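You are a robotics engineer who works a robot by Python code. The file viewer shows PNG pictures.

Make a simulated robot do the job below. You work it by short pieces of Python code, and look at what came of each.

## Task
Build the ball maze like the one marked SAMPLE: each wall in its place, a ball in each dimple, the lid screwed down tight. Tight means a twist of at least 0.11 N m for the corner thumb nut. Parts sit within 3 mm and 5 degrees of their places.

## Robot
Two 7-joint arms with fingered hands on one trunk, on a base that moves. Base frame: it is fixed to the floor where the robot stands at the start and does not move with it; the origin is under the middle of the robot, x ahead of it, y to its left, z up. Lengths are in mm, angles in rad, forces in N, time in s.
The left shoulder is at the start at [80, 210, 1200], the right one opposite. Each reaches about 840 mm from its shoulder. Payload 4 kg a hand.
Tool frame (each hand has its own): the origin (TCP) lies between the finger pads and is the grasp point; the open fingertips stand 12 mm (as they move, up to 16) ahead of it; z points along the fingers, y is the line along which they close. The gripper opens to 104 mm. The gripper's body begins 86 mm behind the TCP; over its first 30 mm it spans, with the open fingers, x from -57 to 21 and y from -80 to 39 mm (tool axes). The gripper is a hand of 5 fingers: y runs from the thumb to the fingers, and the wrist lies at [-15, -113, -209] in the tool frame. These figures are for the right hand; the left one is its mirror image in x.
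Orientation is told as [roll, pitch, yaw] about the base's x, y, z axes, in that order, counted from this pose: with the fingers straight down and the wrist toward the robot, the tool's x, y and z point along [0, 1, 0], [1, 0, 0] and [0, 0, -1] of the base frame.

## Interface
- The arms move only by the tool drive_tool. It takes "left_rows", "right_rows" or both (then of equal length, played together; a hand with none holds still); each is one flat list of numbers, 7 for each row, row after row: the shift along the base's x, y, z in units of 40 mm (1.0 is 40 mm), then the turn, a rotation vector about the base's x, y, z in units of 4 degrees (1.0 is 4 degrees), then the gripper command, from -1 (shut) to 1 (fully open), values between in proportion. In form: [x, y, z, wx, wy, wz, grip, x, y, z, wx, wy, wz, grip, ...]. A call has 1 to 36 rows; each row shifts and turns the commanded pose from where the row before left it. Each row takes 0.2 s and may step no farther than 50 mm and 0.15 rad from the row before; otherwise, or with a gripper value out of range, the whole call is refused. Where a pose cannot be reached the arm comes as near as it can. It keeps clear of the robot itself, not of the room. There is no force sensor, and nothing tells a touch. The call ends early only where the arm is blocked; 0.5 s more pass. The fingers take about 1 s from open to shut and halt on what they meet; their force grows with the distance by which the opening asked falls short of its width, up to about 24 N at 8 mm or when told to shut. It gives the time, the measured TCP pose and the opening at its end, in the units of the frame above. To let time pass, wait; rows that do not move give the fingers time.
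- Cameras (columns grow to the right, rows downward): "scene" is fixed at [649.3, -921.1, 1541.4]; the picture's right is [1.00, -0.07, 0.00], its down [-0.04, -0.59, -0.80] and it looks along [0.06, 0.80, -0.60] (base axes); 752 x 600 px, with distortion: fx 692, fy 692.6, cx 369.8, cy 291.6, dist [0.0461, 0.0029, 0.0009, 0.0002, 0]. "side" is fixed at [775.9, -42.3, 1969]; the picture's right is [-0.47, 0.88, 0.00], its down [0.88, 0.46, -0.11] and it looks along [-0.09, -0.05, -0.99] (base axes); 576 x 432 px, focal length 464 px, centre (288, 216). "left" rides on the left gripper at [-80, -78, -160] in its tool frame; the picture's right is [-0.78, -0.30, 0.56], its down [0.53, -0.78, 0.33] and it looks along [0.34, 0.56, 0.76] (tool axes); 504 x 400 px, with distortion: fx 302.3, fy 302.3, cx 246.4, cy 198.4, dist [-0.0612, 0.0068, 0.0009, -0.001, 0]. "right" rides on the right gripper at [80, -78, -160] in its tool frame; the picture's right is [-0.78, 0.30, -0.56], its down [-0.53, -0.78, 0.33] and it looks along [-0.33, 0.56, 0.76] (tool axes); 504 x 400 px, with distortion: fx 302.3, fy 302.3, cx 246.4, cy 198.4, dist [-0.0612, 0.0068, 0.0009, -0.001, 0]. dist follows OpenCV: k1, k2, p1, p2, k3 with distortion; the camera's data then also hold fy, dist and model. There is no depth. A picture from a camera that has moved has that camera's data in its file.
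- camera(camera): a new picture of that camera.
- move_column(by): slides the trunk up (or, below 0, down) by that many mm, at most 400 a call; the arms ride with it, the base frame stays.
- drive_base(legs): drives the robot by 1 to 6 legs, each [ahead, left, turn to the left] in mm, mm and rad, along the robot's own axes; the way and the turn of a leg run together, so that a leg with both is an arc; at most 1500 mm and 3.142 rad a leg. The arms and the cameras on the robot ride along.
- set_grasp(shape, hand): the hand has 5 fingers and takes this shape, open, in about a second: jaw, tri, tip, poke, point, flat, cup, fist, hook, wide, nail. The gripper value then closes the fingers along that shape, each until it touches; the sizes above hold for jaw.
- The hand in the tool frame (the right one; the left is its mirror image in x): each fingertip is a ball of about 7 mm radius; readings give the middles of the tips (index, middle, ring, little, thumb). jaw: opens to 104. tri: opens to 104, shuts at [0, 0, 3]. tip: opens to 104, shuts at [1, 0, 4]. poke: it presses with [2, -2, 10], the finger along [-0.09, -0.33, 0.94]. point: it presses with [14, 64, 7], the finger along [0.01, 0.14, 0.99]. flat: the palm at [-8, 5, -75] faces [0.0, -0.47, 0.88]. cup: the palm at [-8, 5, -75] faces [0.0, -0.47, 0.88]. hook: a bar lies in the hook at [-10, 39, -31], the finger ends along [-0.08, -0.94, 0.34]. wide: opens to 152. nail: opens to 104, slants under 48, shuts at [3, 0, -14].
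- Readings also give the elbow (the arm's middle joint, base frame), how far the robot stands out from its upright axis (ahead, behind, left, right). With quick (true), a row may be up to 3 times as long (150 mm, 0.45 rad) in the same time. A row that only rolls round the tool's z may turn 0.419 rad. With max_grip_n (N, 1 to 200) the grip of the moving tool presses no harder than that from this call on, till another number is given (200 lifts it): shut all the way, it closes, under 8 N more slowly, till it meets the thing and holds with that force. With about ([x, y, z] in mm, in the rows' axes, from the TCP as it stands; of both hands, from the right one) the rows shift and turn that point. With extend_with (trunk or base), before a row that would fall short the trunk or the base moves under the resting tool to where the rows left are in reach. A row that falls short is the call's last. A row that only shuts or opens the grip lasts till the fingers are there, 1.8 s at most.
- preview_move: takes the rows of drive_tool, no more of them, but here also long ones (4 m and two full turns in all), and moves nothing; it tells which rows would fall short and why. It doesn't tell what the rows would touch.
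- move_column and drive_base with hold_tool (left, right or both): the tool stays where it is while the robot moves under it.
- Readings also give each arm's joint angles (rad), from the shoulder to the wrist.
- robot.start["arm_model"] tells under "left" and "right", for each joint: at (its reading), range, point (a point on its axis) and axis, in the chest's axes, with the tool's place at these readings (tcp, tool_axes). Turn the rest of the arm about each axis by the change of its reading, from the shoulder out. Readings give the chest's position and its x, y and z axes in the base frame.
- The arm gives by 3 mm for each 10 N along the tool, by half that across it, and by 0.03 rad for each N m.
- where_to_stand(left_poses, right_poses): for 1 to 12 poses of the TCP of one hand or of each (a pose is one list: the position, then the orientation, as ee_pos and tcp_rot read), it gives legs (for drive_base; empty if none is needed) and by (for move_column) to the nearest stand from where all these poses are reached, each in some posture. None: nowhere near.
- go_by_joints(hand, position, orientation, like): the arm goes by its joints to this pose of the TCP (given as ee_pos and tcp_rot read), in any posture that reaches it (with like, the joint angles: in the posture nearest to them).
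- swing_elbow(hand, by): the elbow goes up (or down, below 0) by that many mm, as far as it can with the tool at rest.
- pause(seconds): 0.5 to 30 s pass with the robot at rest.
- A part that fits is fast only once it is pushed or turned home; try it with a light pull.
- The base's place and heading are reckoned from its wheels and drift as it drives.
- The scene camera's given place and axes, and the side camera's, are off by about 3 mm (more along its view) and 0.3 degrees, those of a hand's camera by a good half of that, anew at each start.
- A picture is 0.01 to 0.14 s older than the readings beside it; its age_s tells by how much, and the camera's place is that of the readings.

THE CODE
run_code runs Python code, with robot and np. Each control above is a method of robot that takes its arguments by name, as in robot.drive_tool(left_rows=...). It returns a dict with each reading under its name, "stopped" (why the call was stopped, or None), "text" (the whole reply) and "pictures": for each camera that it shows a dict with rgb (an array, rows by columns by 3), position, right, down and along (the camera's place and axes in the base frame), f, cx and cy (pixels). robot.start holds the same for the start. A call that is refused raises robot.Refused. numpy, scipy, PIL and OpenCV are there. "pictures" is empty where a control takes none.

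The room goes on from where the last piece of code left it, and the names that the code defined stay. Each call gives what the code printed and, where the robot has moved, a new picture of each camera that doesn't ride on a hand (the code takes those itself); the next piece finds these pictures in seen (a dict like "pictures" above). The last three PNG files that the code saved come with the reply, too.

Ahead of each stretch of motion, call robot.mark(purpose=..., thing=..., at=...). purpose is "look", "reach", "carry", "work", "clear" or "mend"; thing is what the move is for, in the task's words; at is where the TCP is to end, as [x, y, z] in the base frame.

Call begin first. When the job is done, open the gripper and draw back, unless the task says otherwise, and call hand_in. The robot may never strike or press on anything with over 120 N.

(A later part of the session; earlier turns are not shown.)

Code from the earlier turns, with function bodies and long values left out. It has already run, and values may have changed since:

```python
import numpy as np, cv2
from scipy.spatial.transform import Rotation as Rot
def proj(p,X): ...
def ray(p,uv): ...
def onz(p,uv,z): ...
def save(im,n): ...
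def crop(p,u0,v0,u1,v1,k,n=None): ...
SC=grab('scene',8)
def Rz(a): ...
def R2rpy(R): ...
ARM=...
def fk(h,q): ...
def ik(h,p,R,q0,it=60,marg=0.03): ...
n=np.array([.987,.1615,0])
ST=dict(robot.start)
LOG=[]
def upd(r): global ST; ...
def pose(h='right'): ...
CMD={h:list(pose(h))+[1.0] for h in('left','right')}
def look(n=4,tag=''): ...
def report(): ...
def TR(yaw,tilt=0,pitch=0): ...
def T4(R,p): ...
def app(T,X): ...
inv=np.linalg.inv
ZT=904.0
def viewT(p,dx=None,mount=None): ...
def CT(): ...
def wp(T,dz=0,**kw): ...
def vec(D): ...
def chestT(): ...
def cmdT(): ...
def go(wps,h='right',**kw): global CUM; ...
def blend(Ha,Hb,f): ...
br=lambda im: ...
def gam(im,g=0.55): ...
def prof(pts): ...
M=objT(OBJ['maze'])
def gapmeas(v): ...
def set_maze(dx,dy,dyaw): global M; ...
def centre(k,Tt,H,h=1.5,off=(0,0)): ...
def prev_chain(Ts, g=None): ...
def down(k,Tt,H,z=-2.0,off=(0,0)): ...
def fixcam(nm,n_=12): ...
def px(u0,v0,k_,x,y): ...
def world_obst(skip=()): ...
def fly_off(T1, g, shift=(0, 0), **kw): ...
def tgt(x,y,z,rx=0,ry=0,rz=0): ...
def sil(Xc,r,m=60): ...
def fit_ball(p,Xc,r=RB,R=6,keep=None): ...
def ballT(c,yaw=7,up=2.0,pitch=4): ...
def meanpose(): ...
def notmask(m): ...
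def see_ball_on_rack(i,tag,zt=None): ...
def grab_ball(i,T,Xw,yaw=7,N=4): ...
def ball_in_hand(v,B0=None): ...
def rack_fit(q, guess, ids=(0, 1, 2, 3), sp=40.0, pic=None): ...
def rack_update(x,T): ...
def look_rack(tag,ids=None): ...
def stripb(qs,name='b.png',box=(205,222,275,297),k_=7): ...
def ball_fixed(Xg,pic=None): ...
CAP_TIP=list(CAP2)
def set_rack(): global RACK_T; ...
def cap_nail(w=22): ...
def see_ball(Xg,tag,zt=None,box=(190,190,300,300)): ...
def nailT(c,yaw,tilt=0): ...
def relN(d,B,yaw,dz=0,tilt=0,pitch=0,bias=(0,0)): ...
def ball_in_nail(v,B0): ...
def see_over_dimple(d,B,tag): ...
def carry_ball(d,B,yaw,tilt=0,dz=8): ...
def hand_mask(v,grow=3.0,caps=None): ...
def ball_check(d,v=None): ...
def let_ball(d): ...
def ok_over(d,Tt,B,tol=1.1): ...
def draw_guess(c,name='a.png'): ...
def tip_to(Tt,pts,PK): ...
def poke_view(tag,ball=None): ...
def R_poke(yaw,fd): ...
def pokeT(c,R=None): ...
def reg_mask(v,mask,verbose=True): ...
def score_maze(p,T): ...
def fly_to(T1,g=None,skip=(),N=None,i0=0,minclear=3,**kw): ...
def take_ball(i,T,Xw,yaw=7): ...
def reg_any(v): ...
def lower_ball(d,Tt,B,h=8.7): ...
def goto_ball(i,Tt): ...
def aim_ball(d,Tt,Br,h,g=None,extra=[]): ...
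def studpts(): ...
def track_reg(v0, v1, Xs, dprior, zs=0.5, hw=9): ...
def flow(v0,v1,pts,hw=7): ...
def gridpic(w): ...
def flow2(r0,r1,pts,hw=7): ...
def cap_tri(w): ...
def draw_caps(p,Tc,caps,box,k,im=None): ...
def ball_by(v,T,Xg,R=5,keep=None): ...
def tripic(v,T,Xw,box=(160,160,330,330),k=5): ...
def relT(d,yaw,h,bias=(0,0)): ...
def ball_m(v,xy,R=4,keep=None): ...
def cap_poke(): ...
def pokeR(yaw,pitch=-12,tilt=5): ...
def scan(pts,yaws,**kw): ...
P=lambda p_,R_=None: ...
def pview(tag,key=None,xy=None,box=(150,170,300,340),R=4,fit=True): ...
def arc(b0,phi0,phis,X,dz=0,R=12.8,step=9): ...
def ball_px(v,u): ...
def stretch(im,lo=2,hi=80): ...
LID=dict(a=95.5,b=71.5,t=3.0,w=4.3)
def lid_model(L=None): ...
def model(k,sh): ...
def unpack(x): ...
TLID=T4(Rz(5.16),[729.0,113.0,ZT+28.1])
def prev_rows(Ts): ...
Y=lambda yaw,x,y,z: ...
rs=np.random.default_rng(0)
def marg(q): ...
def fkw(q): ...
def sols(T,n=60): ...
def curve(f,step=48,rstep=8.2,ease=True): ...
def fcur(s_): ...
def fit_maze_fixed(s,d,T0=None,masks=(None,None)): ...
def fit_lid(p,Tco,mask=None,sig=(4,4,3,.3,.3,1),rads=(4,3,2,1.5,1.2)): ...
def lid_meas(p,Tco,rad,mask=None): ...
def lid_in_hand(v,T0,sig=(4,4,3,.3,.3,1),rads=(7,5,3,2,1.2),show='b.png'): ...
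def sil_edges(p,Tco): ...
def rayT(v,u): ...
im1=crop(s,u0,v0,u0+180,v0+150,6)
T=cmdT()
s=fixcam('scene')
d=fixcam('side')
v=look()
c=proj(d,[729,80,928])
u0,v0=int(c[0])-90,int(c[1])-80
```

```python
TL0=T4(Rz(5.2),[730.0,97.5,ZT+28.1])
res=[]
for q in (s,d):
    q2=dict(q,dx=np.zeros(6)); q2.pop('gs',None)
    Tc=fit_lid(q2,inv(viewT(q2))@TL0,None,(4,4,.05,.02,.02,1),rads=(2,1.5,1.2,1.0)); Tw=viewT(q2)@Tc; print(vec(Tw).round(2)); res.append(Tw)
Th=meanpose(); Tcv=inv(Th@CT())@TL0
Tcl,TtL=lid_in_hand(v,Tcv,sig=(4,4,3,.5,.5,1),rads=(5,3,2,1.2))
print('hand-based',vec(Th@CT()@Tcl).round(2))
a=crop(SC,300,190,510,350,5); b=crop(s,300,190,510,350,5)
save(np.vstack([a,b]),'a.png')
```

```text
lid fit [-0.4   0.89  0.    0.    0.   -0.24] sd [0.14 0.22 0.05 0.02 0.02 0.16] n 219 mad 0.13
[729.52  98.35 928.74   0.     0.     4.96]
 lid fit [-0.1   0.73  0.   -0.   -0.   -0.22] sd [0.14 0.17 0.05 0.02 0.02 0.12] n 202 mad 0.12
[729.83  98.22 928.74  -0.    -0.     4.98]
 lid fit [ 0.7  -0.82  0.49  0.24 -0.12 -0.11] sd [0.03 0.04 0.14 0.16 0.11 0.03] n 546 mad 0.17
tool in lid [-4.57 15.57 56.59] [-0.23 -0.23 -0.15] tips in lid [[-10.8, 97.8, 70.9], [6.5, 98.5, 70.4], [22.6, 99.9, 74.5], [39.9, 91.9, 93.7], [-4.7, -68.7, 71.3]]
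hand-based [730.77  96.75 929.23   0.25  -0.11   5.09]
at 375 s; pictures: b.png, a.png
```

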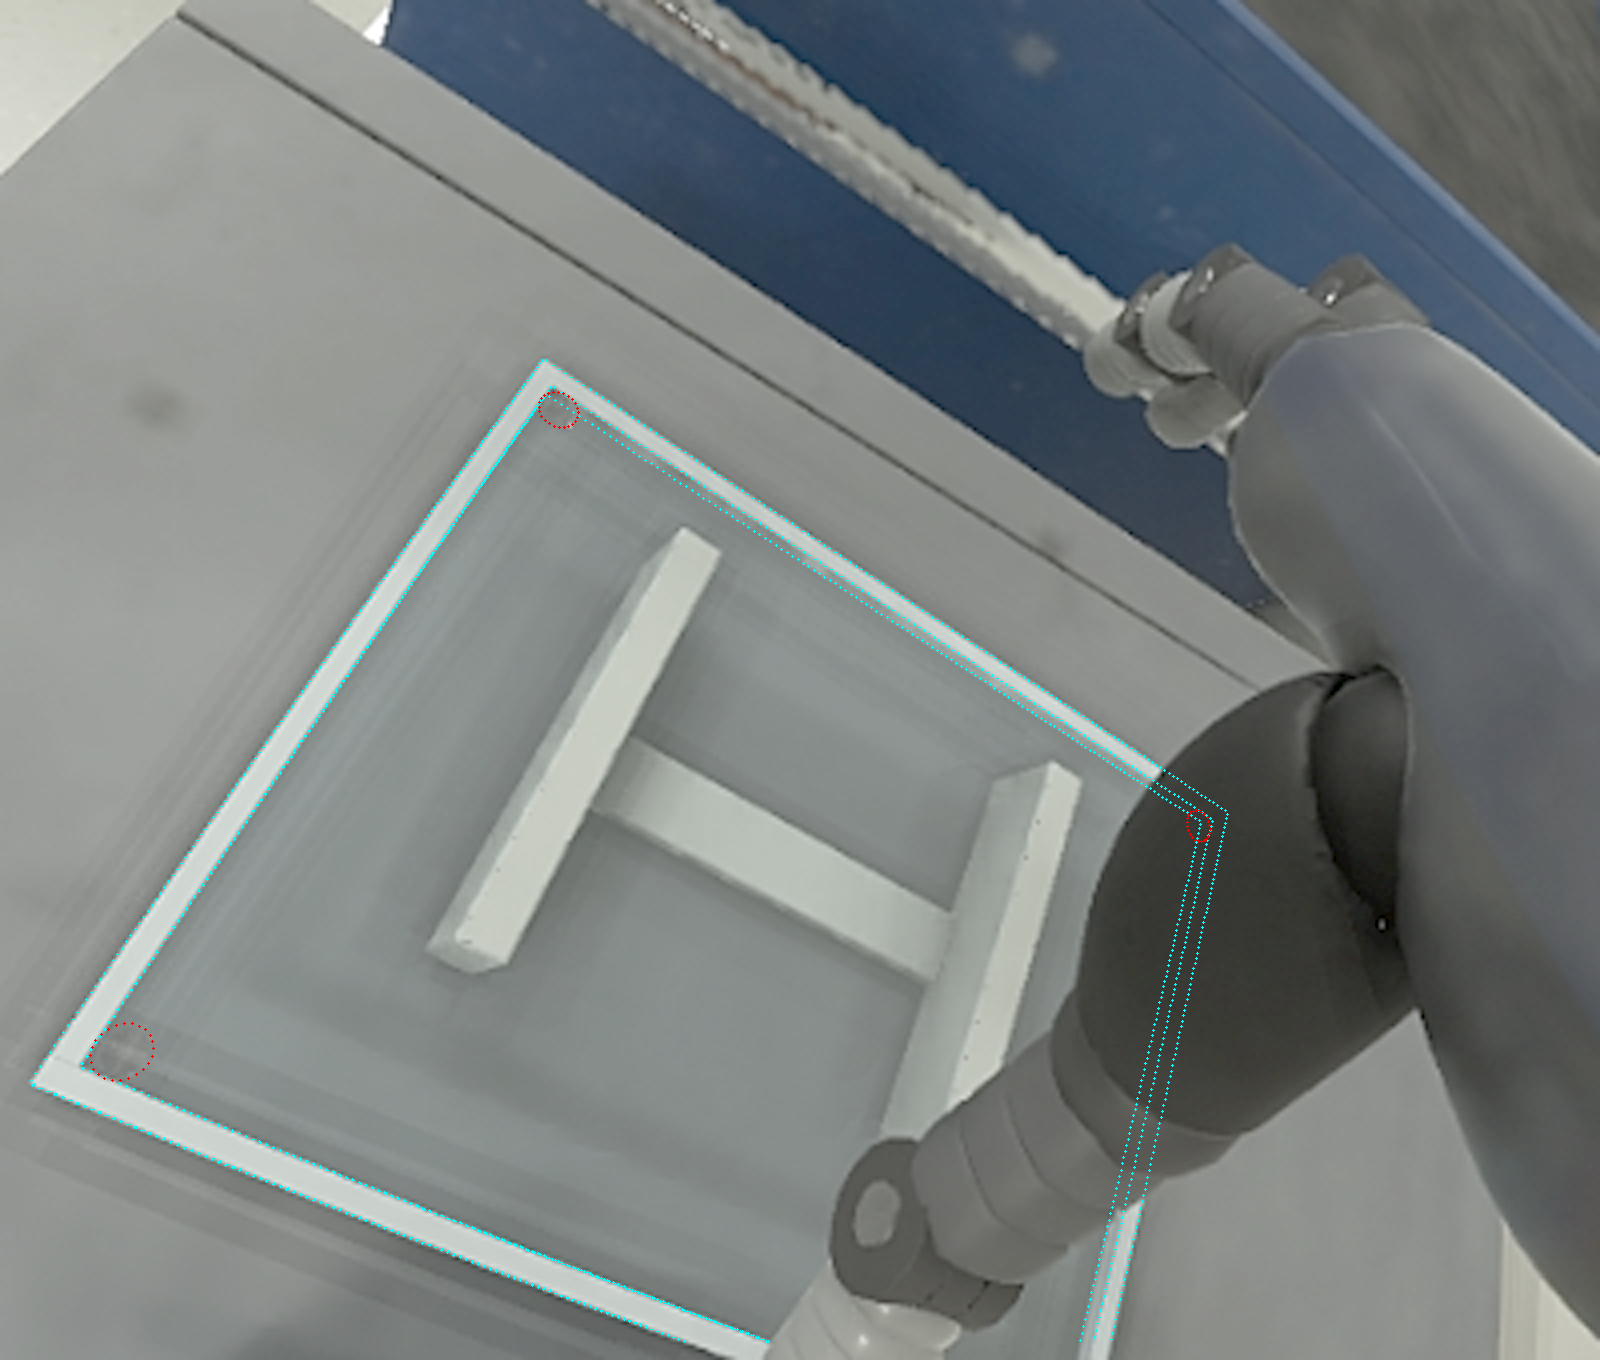

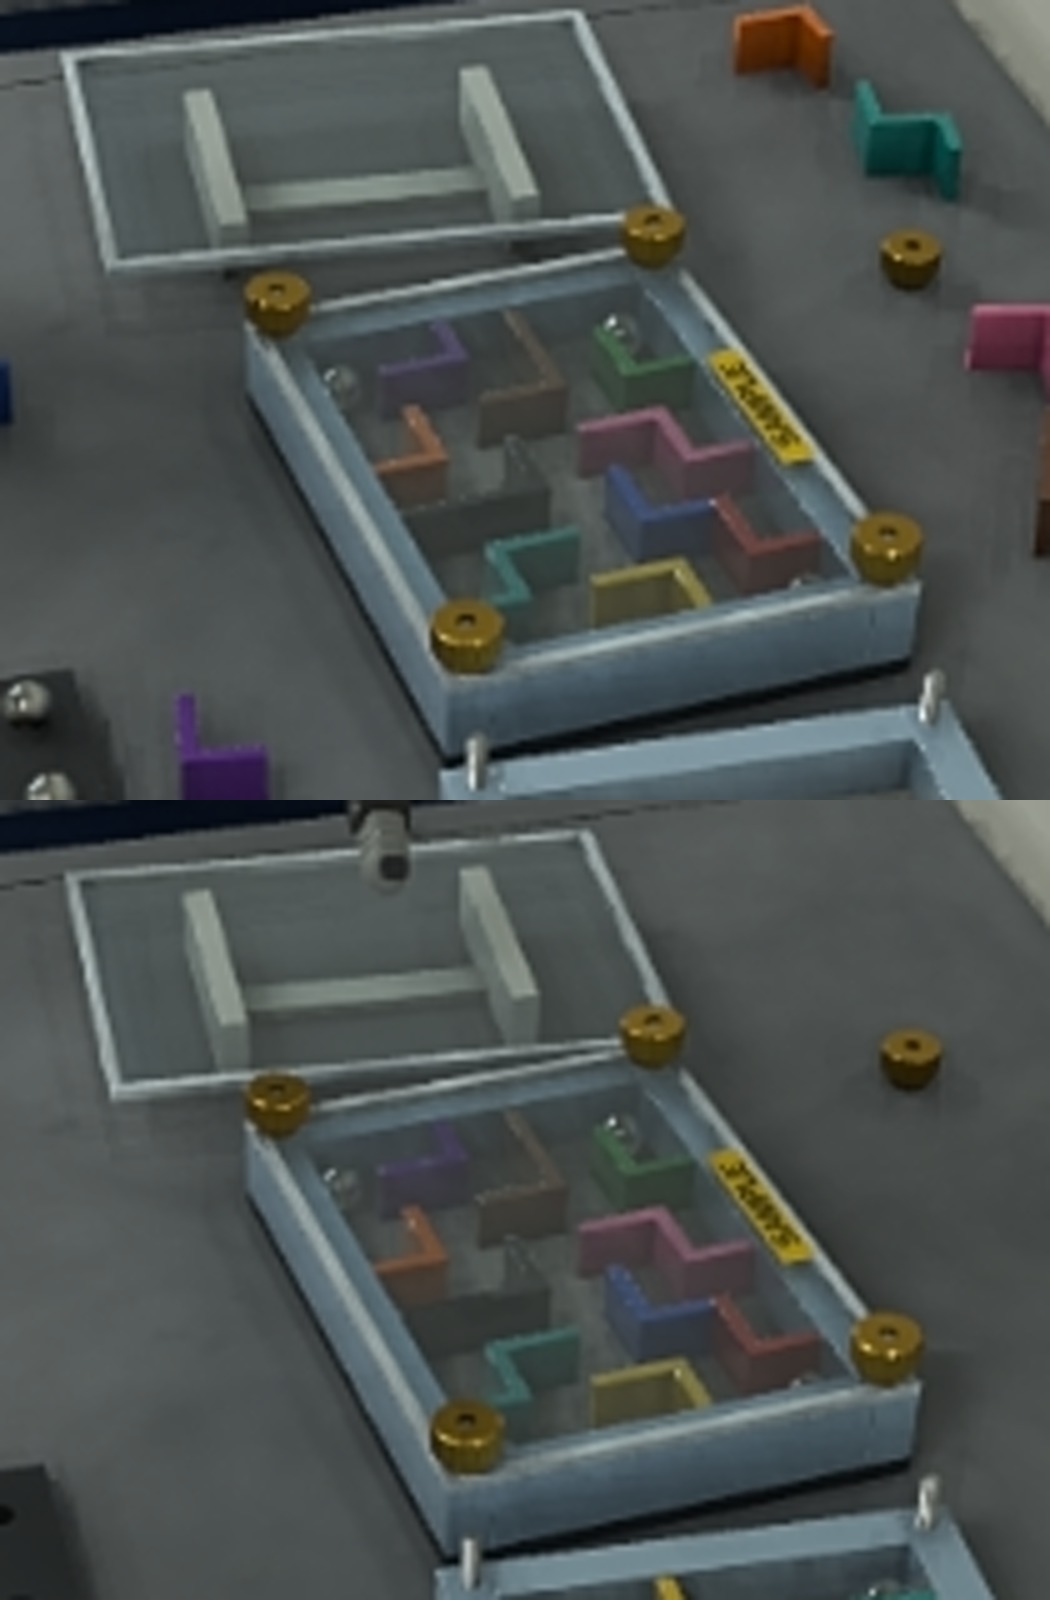

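```python
TLID=T4(Rz(4.97),[729.7,98.3,ZT+28.1])
print(np.round([np.r_[a,b,r] for a,b,r in CAP_TIP],1))
print(robot.start['arm_model']['left'])
print(robot.start['arm_model']['right'])
```

```text
[[   0.    -9.     3.     0.   -21.   -20.     7.4]
 [   1.5    6.     4.     3.    14.   -13.     7.4]
 [   0.   -21.   -20.     0.   -33.   -52.    10.5]
 [   0.   -33.   -52.     0.   -45.   -85.    16. ]
 [   3.    14.   -13.     7.    24.   -38.     9.5]
 [   7.    24.   -38.    14.    28.   -85.    10. ]
 [  -8.    30.   -75.   -12.    32.   -26.    10. ]
 [ -12.    32.   -26.   -10.     4.   -30.     9.5]
 [ -10.     4.   -30.    -9.6   -3.7  -47.     8.5]
 [ -27.    28.   -75.   -29.    25.   -33.    10. ]
 [ -29.    25.   -33.   -26.     0.   -38.     9.5]
 [ -26.     0.   -38.   -24.    -7.   -55.     8.5]
 [ -46.    22.   -75.   -44.    13.   -42.    10. ]
 [ -44.    13.   -42.   -39.    -5.   -47.     9.5]
 [ -39.    -5.   -47.   -36.    -8.   -62.     8.5]
 [ -40.    18.   -85.   -35.   -45.  -115.    20. ]
 [   5.    22.   -88.     3.   -45.  -115.    20. ]
 [ -17.    22.   -88.   -15.   -45.  -115.    22. ]
 [ -15.   -55.  -130.   -15.  -113.  -209.    46. ]
 [  80.   -78.  -160.    88.   -90.  -178.    22. ]
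 [ -15.  -100.  -190.    85.   -85.  -170.    10. ]]
{'at': [0.1864, 1.65143, -0.80338, 1.24425, 0.80268, -1.88548, 0.71105], 'range': [[-1.8675, 1.8675], [-1.15192, 2.16421], [-2.56563, 2.56563], [0.03491, 2.56563], [-2.86234, 2.86234], [-2.00713, 2.00713], [-3.00197, 3.00197]], 'point': [[76.1, 211.0, 70.2], [76.3, 211.0, 0.2], [164.5, 227.6, 7.7], [368.6, 280.7, 11.3], [387.6, 213.1, 79.7], [466.4, 86.7, 219.1], [508.8, 86.6, 163.4]], 'axis': [[-0.0031, 0.0008, 1.0], [0.1853, -0.9827, 0.0013], [-0.9792, -0.1848, -0.0834], [0.1878, -0.6721, -0.7162], [-0.3864, 0.6199, -0.683], [-0.519, -0.7582, -0.3946], [-0.6054, 0.0002, 0.7959]], 'slides': [False, False, False, False, False, False, False], 'tcp': [580.8, 71.6, 10.4], 'tool_axes': [[-0.0006, 1.0, -0.0007], [1.0, 0.0006, 0.0045], [0.0045, -0.0007, -1.0]]}
{'at': [0.82659, 1.18525, -0.4667, 1.73625, 0.81926, -2.01551, 0.18867], 'range': [[-1.8675, 1.8675], [-1.15192, 2.16421], [-2.56563, 2.56563], [0.03491, 2.56563], [-2.86234, 2.86234], [-2.00713, 2.00713], [-3.00197, 3.00197]], 'point': [[76.1, -209.0, 70.5], [76.3, -209.0, 0.5], [132.9, -270.4, -33.1], [253.8, -414.8, -128.2], [282.3, -385.2, -39.1], [373.1, -350.6, 140.3], [415.5, -350.6, 84.6]], 'axis': [[0.0031, -0.0008, -1.0], [-0.7356, -0.6774, -0.0017], [0.6288, -0.6819, -0.3737], [-0.5435, -0.7291, 0.4159], [0.4449, 0.1699, 0.8793], [0.149, -0.9822, 0.1144], [0.6058, -0.0008, -0.7956]], 'slides': [False, False, False, False, False, False, False], 'tcp': [487.6, -335.7, -68.4], 'tool_axes': [[0.0003, 1.0, -0.0007], [1.0, -0.0003, 0.005], [0.005, -0.0007, -1.0]]}
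at 375 s; pictures: none, as the robot has not moved
```

```python
def iksolveH(h,T,q0):
    c,Rc=chestT(); return ik(h,Rc.T@(T[:3,3]-c),Rc.T@T[:3,:3],q0,200)
def fkwH(h,q):
    c,Rc=chestT(); p,R_,Pj,_=fk(h,q); return T4(Rc@R_,c+Rc@p),Pj@Rc.T+c
Ry=lambda a:Rot.from_euler('y',a,degrees=True).as_matrix()
def segd(a,b,c,d):
    t=np.linspace(0,1,25)[:,None]; P=a+(b-a)*t; Q=c+(d-c)*t; return np.linalg.norm(P[:,None]-Q[None],axis=2).min()
def armsegs(h,q):
    T,P=fkwH(h,q); return [(P[1],P[3]),(P[3],P[5]),(P[5],app(T,[0,-20,-90]))]
def armgap(ql,qr): return min(segd(*a,*b) for a in armsegs('left',ql) for b in armsegs('right',qr))
ql0=np.array(ST['left_joint angles']); qr0=np.array(ST['right_joint angles'])
print(fkwH('left',ql0)[0][:3,3],fkwH('left',ql0)[1].round()); print(fkwH('right',qr0)[1].round())
HR=T4(Ry(12)@TR(90),[103,0,-3]); HL1=T4(Ry(-12)@TR(90),[-103,0,-3]); HL3=T4(Ry(-20)@TR(0),[-103+40*.94,0,-3+40*.34])
TPL=M.copy(); print(M.round(1)); TPL=T4(M[:3,:3],[M[0,3],M[1,3],ZT+45])
def lidpath(s_,lift=60):
    T=blend(TLID,TPL,s_); return T
for nm,HL in (('opt1',HL1),('opt3',HL3)):
    ql=ql0.copy(); qr=qr0.copy()
    for s_ in np.linspace(0,1,8):
        Tq=blend(fkwH('left',ql0)[0],TLID@HL,s_); ql,ok=iksolveH('left',Tq,ql)
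    for s_ in np.linspace(0,1,5):
        T=lidpath(s_); ql,ok1=iksolveH('left',T@HL,ql); qr,ok2=iksolveH('right',T@HR,qr)
        print(nm,s_,ok1,ql.round(2),fkwH('left',ql)[1][3].round(),ok2,qr.round(2),fkwH('right',qr)[1][3].round(),'gap',round(armgap(ql,qr)))
```

```text
[ 513.05833963  417.54435451 1281.19989585] [[ 257.  207. 1380.]
 [ 257.  207. 1310.]
 [ 240.  295. 1315.]
 [ 184.  499. 1314.]
 [ 253.  451. 1366.]
 [ 402.  389. 1490.]
 [ 441.  405. 1434.]]
[[ 413. -183. 1381.]
 [ 413. -183. 1311.]
 [ 438. -136. 1238.]
 [ 477.  -29. 1061.]
 [ 559.  -27. 1115.]
 [ 744.   -2. 1196.]
 [ 741.   40. 1141.]]
[[   0.1    1.     0.   803.8]
 [  -1.     0.1   -0.  -311.5]
 [  -0.     0.     1.   900.6]
 [   0.     0.     0.     1. ]]
opt1 0.0 False [-0.24  1.1  -1.68  1.37  0.82 -1.98  2.97] [ 520.  265. 1175.] True [-0.24  0.97  0.79  0.69  0.04 -1.65 -1.43] [ 601.  -33. 1130.] gap 20
opt1 0.25 True [-0.38  1.17 -1.74  1.34  0.76 -1.84  2.75] [ 535.  228. 1196.] True [-0.13  0.79  0.91  1.1   0.07 -1.78 -1.37] [ 585.  -69. 1092.] gap 22
opt1 0.5 True [-0.49  1.24 -1.78  1.23  0.72 -1.61  2.44] [ 543.  196. 1217.] True [ 0.07  0.73  1.02  1.28  0.06 -1.82 -1.34] [ 592. -107. 1081.] gap 33
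opt1 0.75 True [-0.62  1.29 -1.77  0.99  0.73 -1.28  2.06] [ 543.  158. 1230.] True [ 0.31  0.75  1.1   1.33  0.02 -1.79 -1.29] [ 610. -152. 1085.] gap 48
opt1 1.0 True [-0.91  1.29 -1.66  0.39  0.93 -0.86  1.42] [ 517.   79. 1229.] True [ 0.54  0.81  1.14  1.3  -0.05 -1.68 -1.21] [ 625. -199. 1098.] gap 75
opt3 0.0 True [ 0.36  0.92 -2.02  1.84 -0.2  -1.34  1.63] [ 426.  385. 1135.] True [-0.24  0.97  0.79  0.69  0.04 -1.65 -1.43] [ 601.  -33. 1130.] gap 152
opt3 0.25 True [ 0.22  1.04 -1.97  1.73 -0.08 -0.98  1.49] [ 464.  371. 1164.] True [-0.13  0.79  0.91  1.1   0.07 -1.78 -1.37] [ 585.  -69. 1092.] gap 124
opt3 0.5 True [ 0.01  1.21 -1.94  1.48  0.15 -0.52  1.32] [ 513.  331. 1210.] True [ 0.07  0.73  1.02  1.28  0.06 -1.82 -1.34] [ 592. -107. 1081.] gap 121
opt3 0.75 True [-0.38  1.44 -2.22  0.99  0.5   0.1   1.27] [ 557.  222. 1284.] True [ 0.31  0.75  1.1   1.33  0.02 -1.79 -1.29] [ 610. -152. 1085.] gap 136
opt3 1.0 False [-0.85  1.27 -2.53  0.06  0.5   0.79  1.56] [ 522.   85. 1237.] True [ 0.54  0.81  1.14  1.3  -0.05 -1.68 -1.21] [ 625. -199. 1098.] gap 152
at 375 s; pictures: none, as the robot has not moved
```

```python
Rx=lambda a:Rot.from_euler('x',a,degrees=True).as_matrix()
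def chest_at(b,hd,z): return np.array([b[0],b[1],z]),Rz(np.degrees(hd))
def swivel_sols(h,T,ch,n=14):
    c,Rc=ch; out=[]; rng=ARM[h]['rng']
    for _ in range(n):
        q0=rs.uniform(rng[:,0],rng[:,1]); q0[5]=-abs(q0[5])
        q,ok=ik(h,Rc.T@(T[:3,3]-c),Rc.T@T[:3,:3],q0,80)
        if ok: out.append(q)
    return out
def wdist(h,T,ch):
    c,Rc=ch; return np.linalg.norm(app(T,[-15 if h=='right' else 15,-113.5,-209.3])-(c+Rc@ARM[h]['P'][1]))
for q4 in (0.04,.3,.5,.7,1.0,2.0,2.4):
    q=qr0.copy(); q[3]=q4; T,P=fkwH('right',q); print(q4,round(wdist('right',T,chestT())),end='; ')
print()
def HRf(lean=14): return T4(Ry(lean)@TR(90),[0,0,0])
def withtip(R,tip,at): return T4(R,np.array(at,float)-R@np.array(tip,float))
HR=withtip(Ry(14)@TR(90),[1,0,3.5],[103,0,-8])
def HLt(psi,pitch=20): return withtip(Rz(psi)@Ry(-pitch)@TR(0),[0,-48,3],[-103.5,0,-8])
def HLp(psi,pitch=0): return withtip(Rz(psi)@Ry(-pitch)@TR(0),[-14,63,0],[-103,0,-8])
TPL=T4(M[:3,:3],[M[0,3],M[1,3],ZT+35])
tt=np.array([n[1],-n[0]])  # along table to the right
for sh,hd,z in [(0,.38,1310),(0,.38,1250),(60,.38,1250),(100,.38,1250),(130,.38,1250),(60,.25,1250)]:
    ch=chest_at(np.array([264.6,-17.2])+sh*tt,hd,z)
    print(sh,hd,z,'R',[round(wdist('right',T@HR,ch)) for T in (TLID,TPL)],'Lthumb',[[round(wdist('left',T@HLt(ps),ch)) for T in (TLID,TPL)] for ps in (0,20,35)],'Lpoint',[[round(wdist('left',T@HLp(ps),ch)) for T in (TLID,TPL)] for ps in (0,20,35)])
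print([ (r_['time'],r_['robot x, y, heading'],r_['stands out']) for r_ in LOG[:3]], robot.start['stands out'])
```

```text
0.04 599; 0.3 587; 0.5 572; 0.7 550; 1.0 507; 2.0 290; 2.4 180; 
0 0.38 1310 R [561, 466] Lthumb [[336, 638], [359, 604], [385, 587]] Lpoint [[283, 619], [315, 568], [350, 542]]
0 0.38 1250 R [544, 446] Lthumb [[302, 621], [328, 586], [355, 569]] Lpoint [[249, 605], [285, 553], [324, 526]]
60 0.38 1250 R [558, 400] Lthumb [[277, 588], [295, 551], [320, 531]] Lpoint [[223, 575], [247, 521], [282, 490]]
100 0.38 1250 R [571, 371] Lthumb [[267, 569], [279, 530], [300, 509]] Lpoint [[213, 558], [228, 502], [258, 469]]
130 0.38 1250 R [582, 352] Lthumb [[263, 556], [270, 516], [288, 493]] Lpoint [[210, 546], [217, 490], [243, 455]]
60 0.25 1250 R [586, 406] Lthumb [[254, 562], [273, 525], [297, 507]] Lpoint [[199, 548], [225, 494], [261, 464]]
[(2.9, [-3.1, -0.2, -0.003], [571.0, 270.0, 575.0, 484.0]), (3.8, [-3.1, -0.2, -0.003], [562.0, 270.0, 575.0, 484.0]), (6.3, [263.1, -19.0, 0.38], [563.0, 270.0, 575.0, 484.0])] [664.0, 270.0, 354.0, 486.0]
at 375 s; pictures: none, as the robot has not moved
```

```python
def tri2(p1,uv1,p2,uv2):
    o1,o2=np.array(p1['position']),np.array(p2['position']); a,b=ray(p1,np.array(uv1,float)),ray(p2,np.array(uv2,float))
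    t=np.linalg.lstsq(np.c_[a,-b],o2-o1,rcond=None)[0]; return ((o1+a*t[0]+o2+b*t[1])/2).round(),round(np.linalg.norm(o1+a*t[0]-o2-b*t[1]),1)
print('cart corner',tri2(s,(241,142),d,(512,232)),'handle',tri2(s,(272,189),d,(464,247)),tri2(s,(444,171),d,(421,398)))
CH=chest_at([264.6,-17.2],.38,1230)
def ikc(h,T,q0,ch=None):
    c,Rc=CH if ch is None else ch; return ik(h,Rc.T@(T[:3,3]-c),Rc.T@T[:3,:3],q0,200)
def fkc(h,q,ch=None):
    c,Rc=CH if ch is None else ch; p,R_,Pj,_=fk(h,q); return T4(Rc@R_,c+Rc@p),Pj@Rc.T+c
def segsc(h,q):
    T,P=fkc(h,q); return [(P[1],P[3]),(P[3],P[5]),(P[5],app(T,[0,-20,-90]))]
def gapc(ql,qr): return min(segd(*a,*b) for a in segsc('left',ql) for b in segsc('right',qr))
S=swivel_sols('right',TLID@HR,CH,60); S.sort(key=lambda q:fkc('right',q)[1][3][1])
for q in S: print(q.round(2),fkc('right',q)[1][3].round())
```

```text
cart corner (array([490., 356., 964.]), np.float64(6.5)) handle (array([548., 302., 887.]), np.float64(0.4)) (array([901., 364., 880.]), np.float64(0.2))
[ 0.43  1.39 -1.67  0.79 -0.94  1.2   2.12] [ 707. -217. 1179.]
[ 0.43  1.38 -1.65  0.78  2.19 -1.2  -1.02] [ 707. -217. 1178.]
[ 0.43  1.32 -1.5   0.78  2.02 -1.26 -0.99] [ 703. -216. 1157.]
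[ 0.42  1.28 -1.4   0.78  1.92 -1.29 -0.97] [ 699. -215. 1143.]
[ 0.41  1.46 -1.82  0.78 -0.76  1.15  2.07] [ 711. -212. 1202.]
[ 0.4   1.22 -1.23  0.78  1.75 -1.36 -0.95] [ 692. -208. 1121.]
[ 0.39  1.19 -1.17  0.78  1.69 -1.38 -0.95] [ 689. -205. 1114.]
[ 0.38  1.16 -1.09  0.79  1.62 -1.41 -0.94] [ 685. -201. 1104.]
[ 0.38  1.55 -2.08  0.79 -0.47  1.09  1.98] [ 713. -199. 1236.]
[ 0.35  1.12 -0.95  0.78  1.49 -1.47 -0.94] [ 679. -191. 1090.]
[ 0.31  1.08 -0.8   0.78  1.36 -1.52 -0.95] [ 672. -179. 1078.]
[ 0.17  1.   -0.39  0.78  1.01 -1.65 -1.01] [ 652. -141. 1053.]
[ 0.12  0.99 -0.25  0.78  0.91 -1.69 -1.03] [ 647. -127. 1050.]
[ 0.11  0.98 -0.23  0.78  0.88 -1.69 -1.04] [ 646. -125. 1049.]
[ 0.11  0.98 -0.21  0.78  0.87 -1.7  -1.04] [ 645. -123. 1048.]
[ 0.11  0.98 -0.2   0.78  0.86 -1.7  -1.04] [ 644. -122. 1048.]
[-0.    0.98  0.07  0.78  0.64 -1.76 -1.11] [ 633.  -93. 1047.]
[-0.04  0.98  0.17  0.78  0.55 -1.78 -1.14] [ 630.  -82. 1048.]
[-0.2   1.04  0.62  0.79  0.16 -1.83 -1.28] [ 616.  -36. 1065.]
[-0.22  1.05  0.67  0.79  0.11 -1.83 -1.3 ] [ 615.  -30. 1068.]
[-0.26  1.08  0.81  0.79 -0.03 -1.84 -1.35] [ 612.  -16. 1078.]
[-0.2   1.69  2.54  0.78 -1.77 -1.35 -1.73] [ 654.  -12. 1283.]
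[-0.2   1.69  2.53  0.78  1.38  1.35  1.42] [ 654.  -12. 1283.]
[-0.2   1.69  2.53  0.78 -1.76 -1.35 -1.73] [ 654.  -11. 1283.]
[-0.22  1.67  2.46  0.78  1.45  1.38  1.41] [ 650.   -4. 1277.]
[-0.31  1.14  1.01  0.78 -0.22 -1.83 -1.42] [ 609.    1. 1096.]
[-0.24  1.65  2.39  0.78 -1.63 -1.41 -1.73] [ 647.    2. 1271.]
[-0.32  1.16  1.07  0.78 -0.28 -1.82 -1.44] [ 609.    5. 1102.]
[-0.26  1.64  2.33  0.78 -1.57 -1.44 -1.73] [ 643.    7. 1265.]
[-0.27  1.62  2.29  0.78 -1.52 -1.45 -1.73] [ 641.   10. 1260.]
[-0.35  1.21  1.23  0.79  2.7   1.8   1.64] [ 608.   17. 1120.]
[-0.31  1.58  2.15  0.78 -1.39 -1.51 -1.73] [ 635.   20. 1245.]
[-0.37  1.29  1.41  0.78 -0.63 -1.76 -1.57] [ 610.   27. 1144.]
[-0.37  1.41  1.72  0.78 -0.95 -1.67 -1.66] [ 617.   34. 1187.]
at 375 s; pictures: none, as the robot has not moved
```

```python
def lidT(s_,z=None):
    T=blend(TLID,TPL,s_); T[2,3]=ZT+28+(7*s_ if z is None else z); return T
qRo=np.array([0.38,1.16,-1.09,0.79,1.62,-1.41,-0.94])
for psi in (20,30,40):
    HL=HLt(psi)
    ql=ql0.copy(); T0=fkc('left',ql0)[0]
    for s_ in np.linspace(0,1,12): ql,ok=ikc('left',blend(T0,TLID@HL,s_),ql)
    qr=qRo.copy()
    for i,s_ in enumerate(np.linspace(0,1,21)):
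        T=lidT(s_,None if s_ in(0,1) else 40); ql,ok1=ikc('left',T@HL,ql); qr,ok2=ikc('right',T@HR,qr)
        if i%4==0: print(psi,round(s_,2),ok1,ql.round(2),fkc('left',ql)[1][3].round(),ok2,qr.round(2),fkc('right',qr)[1][3].round(),'gap',round(gapc(ql,qr)))
```

```text
20 0.0 True [ 0.03  1.3  -1.91  1.89  0.31 -1.79  2.01] [ 517.  340. 1158.] True [ 0.38  1.17 -1.09  0.78  1.62 -1.41 -0.94] [ 686. -201. 1105.] gap 236
20 0.2 True [-0.01  1.42 -1.83  1.9   0.36 -1.57  1.8 ] [ 528.  333. 1190.] True [ 0.79  1.11 -1.09  1.16  1.55 -1.44 -0.67] [ 650. -304. 1091.] gap 236
20 0.4 True [-0.06  1.45 -1.82  1.77  0.37 -1.22  1.62] [ 534.  320. 1201.] True [ 1.12  1.04 -1.09  1.34  1.47 -1.44 -0.54] [ 588. -368. 1070.] gap 236
20 0.6 True [-0.15  1.49 -1.82  1.54  0.48 -0.82  1.38] [ 545.  293. 1212.] True [ 1.4   0.99 -1.07  1.42  1.41 -1.45 -0.47] [ 526. -401. 1057.] gap 236
20 0.8 True [-0.36  1.59 -1.96  1.17  0.93 -0.36  0.96] [ 557.  232. 1243.] True [ 1.61  0.96 -1.04  1.43  1.34 -1.43 -0.4 ] [ 476. -415. 1050.] gap 236
20 1.0 True [-0.72  1.33 -1.48  0.38  2.08 -0.52 -0.83] [ 538.  129. 1158.] True [ 1.77  0.9  -1.02  1.36  1.23 -1.34 -0.36] [ 437. -410. 1035.] gap 236
30 0.0 True [-0.06  1.34 -1.91  1.82  0.45 -1.91  2.15] [ 530.  316. 1168.] True [ 0.38  1.17 -1.09  0.78  1.62 -1.41 -0.94] [ 686. -201. 1105.] gap 230
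30 0.2 True [-0.11  1.46 -1.84  1.84  0.46 -1.71  1.95] [ 540.  306. 1203.] True [ 0.79  1.11 -1.09  1.16  1.55 -1.44 -0.67] [ 650. -304. 1091.] gap 235
30 0.4 True [-0.15  1.49 -1.85  1.73  0.43 -1.39  1.77] [ 545.  294. 1213.] True [ 1.12  1.04 -1.09  1.34  1.47 -1.44 -0.54] [ 588. -368. 1070.] gap 236
30 0.6 True [-0.22  1.51 -1.85  1.53  0.46 -1.01  1.55] [ 550.  273. 1219.] True [ 1.4   0.99 -1.07  1.42  1.41 -1.45 -0.47] [ 526. -401. 1057.] gap 236
30 0.8 True [-0.37  1.54 -1.88  1.2   0.7  -0.57  1.2 ] [ 557.  228. 1227.] True [ 1.61  0.96 -1.04  1.43  1.34 -1.43 -0.4 ] [ 476. -415. 1050.] gap 236
30 1.0 True [-0.68  1.38 -1.72  0.53  1.84 -0.35 -0.28] [ 545.  138. 1177.] True [ 1.77  0.9  -1.02  1.36  1.23 -1.34 -0.36] [ 437. -410. 1035.] gap 236
40 0.0 True [-0.16  1.41 -1.94  1.73  0.66 -1.97  2.34] [ 544.  290. 1191.] True [ 0.38  1.17 -1.09  0.78  1.62 -1.41 -0.94] [ 686. -201. 1105.] gap 211
40 0.2 True [-0.21  1.54 -1.89  1.76  0.63 -1.8   2.13] [ 550.  276. 1228.] True [ 0.79  1.11 -1.09  1.16  1.55 -1.44 -0.67] [ 650. -304. 1091.] gap 216
40 0.4 True [-0.26  1.57 -1.92  1.68  0.56 -1.51  1.94] [ 553.  262. 1238.] True [ 1.12  1.04 -1.09  1.34  1.47 -1.44 -0.54] [ 588. -368. 1070.] gap 223
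40 0.6 True [-0.31  1.58 -1.92  1.51  0.53 -1.15  1.73] [ 555.  246. 1240.] True [ 1.4   0.99 -1.07  1.42  1.41 -1.45 -0.47] [ 526. -401. 1057.] gap 235
40 0.8 True [-0.43  1.57 -1.92  1.21  0.63 -0.74  1.43] [ 558.  211. 1237.] True [ 1.61  0.96 -1.04  1.43  1.34 -1.43 -0.4 ] [ 476. -415. 1050.] gap 235
40 1.0 True [-0.7   1.45 -1.97  0.61  1.38 -0.29  0.52] [ 547.  130. 1204.] True [ 1.77  0.9  -1.02  1.36  1.23 -1.34 -0.36] [ 437. -410. 1035.] gap 235
at 375 s; pictures: none, as the robot has not moved
```

```python
def cond(h,q):
    x,Rc,P,A=fk(h,q); J=np.vstack([np.cross(A,x-P).T/200,A.T]); return np.linalg.svd(J,compute_uv=False)[-1]
for sh,z,psi in [(0,1230,30),(60,1230,20),(60,1230,30)]:
    CH=chest_at(np.array([264.6,-17.2])+sh*tt,.38,z); HL=HLt(psi)
    print('---',sh,z,psi)
    for T in (TLID,TPL):
        S=[q for q in swivel_sols('left',T@HL,CH,50) if q[5]<0]; S.sort(key=lambda q:fkc('left',q)[1][3][2])
        for q in S[::max(1,len(S)//5)]: print(q.round(2),fkc('left',q)[1][3].round(),round(cond('left',q),3))
        print()
print('estop',tri2(s,(108,482),d,(405,132)))
for uv in [(175,443),(263,478),(287,540),(275,598)]:
    P_=onz(s,np.array(uv,float),300); print(P_.round(),round(P_[:2]@n[:2]))
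print(robot.preview_move(left_rows=[0,-1,0,0,0,0,1])['text'])
```

```text
--- 0 1230 30
[-0.99  0.26 -0.02  1.82 -0.91 -1.6   0.98] [305. 175. 935.] 0.544
[-0.49  0.3  -0.62  1.82 -0.79 -1.71  1.07] [333. 211. 939.] 0.459
[-1.75  0.37  0.9   1.82 -1.1  -1.39  0.84] [262. 108. 946.] 0.469
[ 1.1  -0.8  -1.63  1.82 -1.4  -0.96  0.69] [ 219.   -4. 1019.] 0.344
[ 1.13 -1.12 -1.39  1.82 -1.63 -0.63  0.66] [ 221.  -63. 1103.] 0.245
[-0.29  1.74 -2.26  1.82  0.88 -1.63  2.52] [ 548.  250. 1293.] 0.527

[-1.    1.09  0.2   0.53  0.35 -0.73 -0.65] [ 464.   54. 1074.] 0.302
[-1.12  1.14  0.68  0.53  0.05 -0.75 -0.82] [ 445.   19. 1090.] 0.334
[-0.71  1.22 -1.1   0.53  1.24 -0.51 -0.29] [ 527.  134. 1119.] 0.172
[-0.68  1.29 -1.4   0.53  1.5  -0.43 -0.26] [ 538.  140. 1145.] 0.151
[-0.73  1.49 -2.18  0.53  2.54 -0.25 -0.52] [ 545.  120. 1219.] 0.179

--- 60 1230 20
[-0.6   0.08 -0.2   2.02 -0.69 -1.37  0.74] [272. 151. 930.] 0.435
[-1.56  0.11  0.81  2.02 -0.73 -1.32  0.67] [262. 125. 930.] 0.364
[ 1.14 -0.27 -1.78  2.02 -0.8  -1.19  0.53] [244.  73. 940.] 0.217
[ 1.2  -1.1  -1.27  2.02 -0.85 -0.54 -0.2 ] [ 250. -123. 1100.] 0.236
[-1.77  1.49  2.1   2.02 -0.28 -0.29 -1.11] [ 304. -150. 1216.] 0.334
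[-1.62  1.71  2.27  2.02  0.43 -0.31 -2.02] [ 349. -136. 1284.] 0.297

[-0.85  0.97  0.07  0.73  0.65 -0.96 -0.87] [ 477.   39. 1045.] 0.355
[-0.54  1.09 -0.88  0.73  1.29 -0.72 -0.65] [ 526.  122. 1080.] 0.25
[-1.16  1.15  1.09  0.73 -0.03 -1.06 -1.23] [ 446.  -55. 1099.] 0.39
[-0.45  1.27 -1.43  0.73  1.79 -0.53 -0.63] [ 553.  146. 1138.] 0.208
[-1.09  1.59  2.34  0.73 -1.01 -0.83 -1.71] [ 484.  -59. 1250.] 0.277
[-0.62  1.64 -2.53  0.73 -2.55 -0.36 -1.53] [ 560.   89. 1267.] 0.235

--- 60 1230 30
[-0.76  0.13 -0.1   1.96 -0.83 -1.51  0.88] [288. 142. 930.] 0.491
[ 0.07  0.24 -1.04  1.96 -0.71 -1.64  1.01] [316. 190. 937.] 0.297
[ 0.22  0.34 -1.26  1.96 -0.63 -1.7   1.1 ] [334. 217. 945.] 0.263
[ 1.19 -1.12 -1.3   1.96 -1.3  -0.54  0.29] [ 247. -125. 1104.] 0.189
[-1.73  1.61  2.16  1.96 -0.34 -0.05 -1.05] [ 316. -148. 1252.] 0.348
[-1.48  1.88  2.46  1.96  1.32 -0.35 -2.97] [ 383. -108. 1337.] 0.128

[-0.81  0.91 -0.12  0.84  0.56 -0.85 -0.55] [ 473.   56. 1032.] 0.351
[-0.67  0.95 -0.48  0.84  0.75 -0.78 -0.42] [ 494.   91. 1042.] 0.305
[-0.59  0.99 -0.69  0.84  0.85 -0.72 -0.34] [ 507.  109. 1053.] 0.278
[-0.49  1.1  -1.06  0.84  1.07 -0.61 -0.21] [ 530.  137. 1085.] 0.226
[-0.43  1.34 -1.65  0.84  1.51 -0.37 -0.07] [ 560.  153. 1165.] 0.141
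[-0.46  1.46 -1.91  0.84  1.8  -0.25 -0.1 ] [ 566.  144. 1203.] 0.123

estop (array([134., 117., 267.]), np.float64(8.8))
[280. 187. 300.] 306
[486.  70. 300.] 492
[542. -87. 300.] 521
[ 522. -207.  300.] 482
every row is in reach
left fingertips at the last pose, as now bent (base frame): [[575.0, 392.0, 1277.0], [570.0, 409.0, 1276.0], [564.0, 425.0, 1280.0], [556.0, 438.0, 1299.0], [464.0, 355.0, 1278.0]]
at 375 s; pictures: scene, side
```

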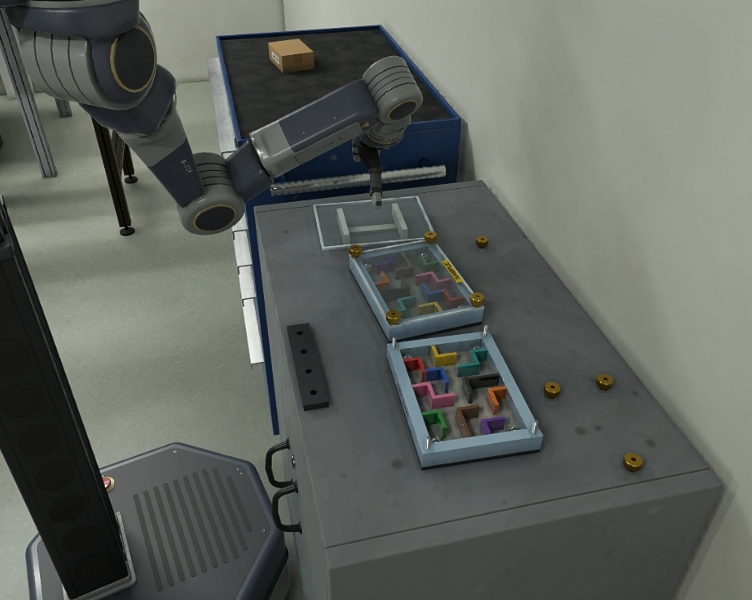

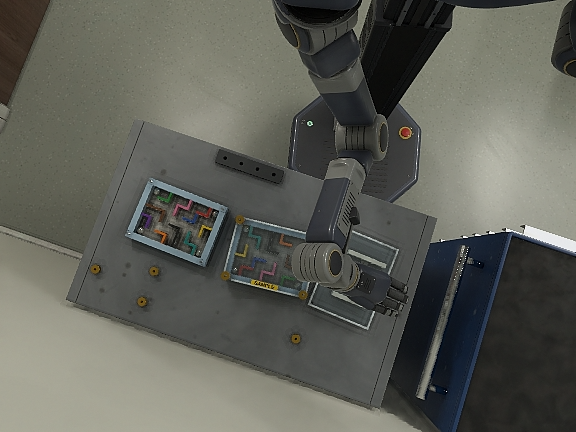

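```python
PSI=35; CH=chest_at([264.6,-17.2],.38,1220)
HR=withtip(Ry(14)@TR(90),[1,0,3.5],[103,0,-8]); HL=HLt(PSI)
def offs(H,dx=0,dy=0,dz=0):
    H=H.copy(); H[:3,3]+=[dx,dy,dz]; return H
PR=TLID@offs(HR,14,0,45); PL=TLID@offs(HL,-14,0,45)
qR,ok=ikc('right',PR,[0.38,1.16,-1.09,0.79,1.62,-1.41,-0.94]); print(ok,qR.round(2),fkc('right',qR)[1][3].round(),wdist('right',PR,CH))
qL,ok=ikc('left',PL,[-0.8,0.3,-0.25,1.82,-0.88,-1.65,1.0]); print(ok,qL.round(2),fkc('left',qL)[1][3].round(),gapc(qL,qR))
for h,q0,q1 in(('right',qr0,qR),('left',ql0,qL)):
    for s_ in np.linspace(0,1,9):
        T,P=fkwH(h,q0+(q1-q0)*s_); print(h,T[:3,3].round(),P[3].round(),P[5].round())
ql,qr=qL.copy(),qR.copy()
for i,s_ in enumerate(np.linspace(0,1,21)):
    T=lidT(s_,None if s_ in(0,1) else 55); ql,ok1=ikc('left',T@HL,ql); qr,ok2=ikc('right',T@HR,qr)
    if i%4==0: print(round(s_,2),ok1,ql.round(2),fkc('left',ql)[1][3].round(),round(cond('left',ql),2),ok2,qr.round(2),fkc('right',qr)[1][3].round(),'gap',round(gapc(ql,qr)))
```

```text
True [ 0.36  1.28 -1.06  0.74  1.65 -1.49 -0.91] [ 698. -194. 1125.] 544.6090409552593
True [-0.84  0.39 -0.26  1.89 -0.93 -1.86  0.93] [347. 169. 936.] 205.45559939348018
right [721. 111. 988.] [ 477.  -29. 1061.] [ 744.   -2. 1196.]
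right [ 734.  169. 1035.] [ 510.  -27. 1073.] [ 761.   32. 1228.]
right [ 739.  209. 1075.] [ 545.  -31. 1087.] [ 776.   59. 1257.]
right [ 741.  232. 1102.] [ 580.  -43. 1103.] [ 789.   80. 1279.]
right [ 746.  240. 1114.] [ 613.  -62. 1121.] [ 805.   93. 1293.]
right [ 757.  231. 1111.] [ 643.  -87. 1141.] [ 826.   95. 1295.]
right [ 778.  207. 1097.] [ 668. -119. 1164.] [ 853.   84. 1287.]
right [ 809.  167. 1078.] [ 687. -155. 1188.] [ 887.   53. 1273.]
right [ 848.  108. 1058.] [ 698. -194. 1215.] [ 923.    1. 1257.]
left [ 513.  418. 1281.] [ 184.  499. 1314.] [ 402.  389. 1490.]
left [ 585.  404. 1292.] [ 268.  505. 1267.] [ 438.  374. 1478.]
left [ 647.  375. 1295.] [ 347.  480. 1221.] [ 476.  350. 1459.]
left [ 696.  335. 1283.] [ 409.  430. 1177.] [ 513.  315. 1434.]
left [ 729.  287. 1253.] [ 446.  364. 1136.] [ 544.  266. 1403.]
left [ 740.  233. 1209.] [ 455.  294. 1100.] [ 563.  206. 1366.]
left [ 728.  182. 1158.] [ 436.  232. 1069.] [ 563.  138. 1325.]
left [ 694.  141. 1109.] [ 397.  188. 1044.] [ 542.   71. 1280.]
left [ 646.  116. 1074.] [ 347.  168. 1025.] [ 500.   14. 1232.]
0.0 True [-0.82  0.32 -0.25  1.79 -0.91 -1.73  1.04] [328. 180. 929.] 0.55 True [ 0.38  1.18 -1.09  0.8   1.62 -1.43 -0.93] [ 687. -202. 1099.] gap 218
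0.2 True [-0.84  0.47 -0.27  1.83 -0.74 -1.69  0.79] [366. 160. 944.] 0.55 True [ 0.78  1.16 -1.07  1.18  1.57 -1.47 -0.63] [ 656. -306. 1092.] gap 219
0.4 True [-0.83  0.53 -0.28  1.73 -0.53 -1.49  0.65] [382. 154. 952.] 0.54 True [ 1.12  1.08 -1.07  1.36  1.5  -1.48 -0.5 ] [ 595. -371. 1071.] gap 223
0.6 True [-0.81  0.64 -0.28  1.54 -0.26 -1.27  0.46] [410. 143. 969.] 0.5 True [ 1.39  1.03 -1.04  1.43  1.43 -1.48 -0.42] [ 533. -406. 1058.] gap 235
0.8 True [-0.81  0.83 -0.29  1.23  0.05 -1.05  0.2 ] [ 449.  125. 1003.] 0.45 True [ 1.6   1.01 -1.01  1.44  1.37 -1.47 -0.35] [ 482. -422. 1052.] gap 235
1.0 True [-0.88  1.07 -0.29  0.6   0.5  -0.68 -0.29] [ 484.   90. 1061.] 0.28 True [ 1.77  0.91 -1.01  1.37  1.24 -1.36 -0.34] [ 438. -413. 1028.] gap 235
at 375 s; pictures: none, as the robot has not moved
```

```python
robot.mark(purpose='reach',thing='lid',at=[float(x) for x in (TLID@HR)[:3,3]])
upd(robot.set_grasp(shape='tip',hand='right'))
r=upd(robot.go_by_joints(hand='right',position=[float(x) for x in PR[:3,3]+[0,0,90]],orientation=[float(x) for x in R2rpy(PR[:3,:3])],like=[float(x) for x in qR]))
print(r['text'][:200]); report()
upd(robot.set_grasp(shape='tip',hand='left'))
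r=upd(robot.go_by_joints(hand='left',position=[float(x) for x in PL[:3,3]+[0,0,90]],orientation=[float(x) for x in R2rpy(PL[:3,:3])],like=[float(x) for x in qL]))
def rep2():
    for h in('left','right'):
        p,R=pose(h); print(h,p,np.degrees(R2rpy(R)).round(2),'cmd',CMD[h][0].round(1),np.degrees(R2rpy(CMD[h][1])).round(2),'w',ST[h+'_grip_width'],'idx',ST[h+'_fingertips'][0],'th',ST[h+'_fingertips'][4],'\n    elbow',ST[h+'_elbow'],'q',ST[h+'_joint angles'])
    print('t',ST['time'],'chest',ST['chest position'],'base',ST['robot x, y, heading'])
CMD['right']=[PR[:3,3]+[0,0,90],PR[:3,:3].copy(),1.0]; CMD['left']=[PL[:3,3]+[0,0,90],PL[:3,:3].copy(),1.0]
rep2()
```

```text
time: 380.1
left_ee_pos: [518.6, 417.3, 1280.5]
left_tcp_rot: [0.0, 0.004, 0.381]
left_grip_width: 103.8
left_shape: jaw
left_fingertips: [[-6.0, 57.6, 3.6], [11.5, 59.3, 3.9], [27.9, 59.9, 0.3], [43.
t 380.1 tcp [ 848.8  108.5 1057.8] [14.32  0.11 94.94] | cam [ 849.3  108.2 1058.2] [14.17  0.14 94.84] | cmd [723.8 112.2 986.9] [ 0.6   0.77 95.32] 
  w 98.3 tips [0.2, 59.0, 2.5] [0.2, -59.7, 1.6] elbow [696.9, -200.6, 1216.0] q [0.372, 1.274, -1.072, 0.778, 1.663, -1.485, -0.887] chest z 1311.5
Traceback (most recent call last):
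  File "code276", line 7, in <module>
    r=upd(robot.go_by_joints(hand='left',position=[float(x) for x in PL[:3,3]+[0,0,90]],orientation=[float(x) for x in R2rpy(PL[:3,:3])],like=[float(x) for x in qL]))
          ~~~~~~~~~~~~~~~~~~^^^^^^^^^^^^^^^^^^^^^^^^^^^^^^^^^^^^^^^^^^^^^^^^^^^^^^^^^^^^^^^^^^^^^^^^^^^^^^^^^^^^^^^^^^^^^^^^^^^^^^^^^^^^^^^^^^^^^^^^^^^^^^^^^^^^^^^^^
Refused: it found no way there; nothing moved
at 381 s; pictures: scene, side
```

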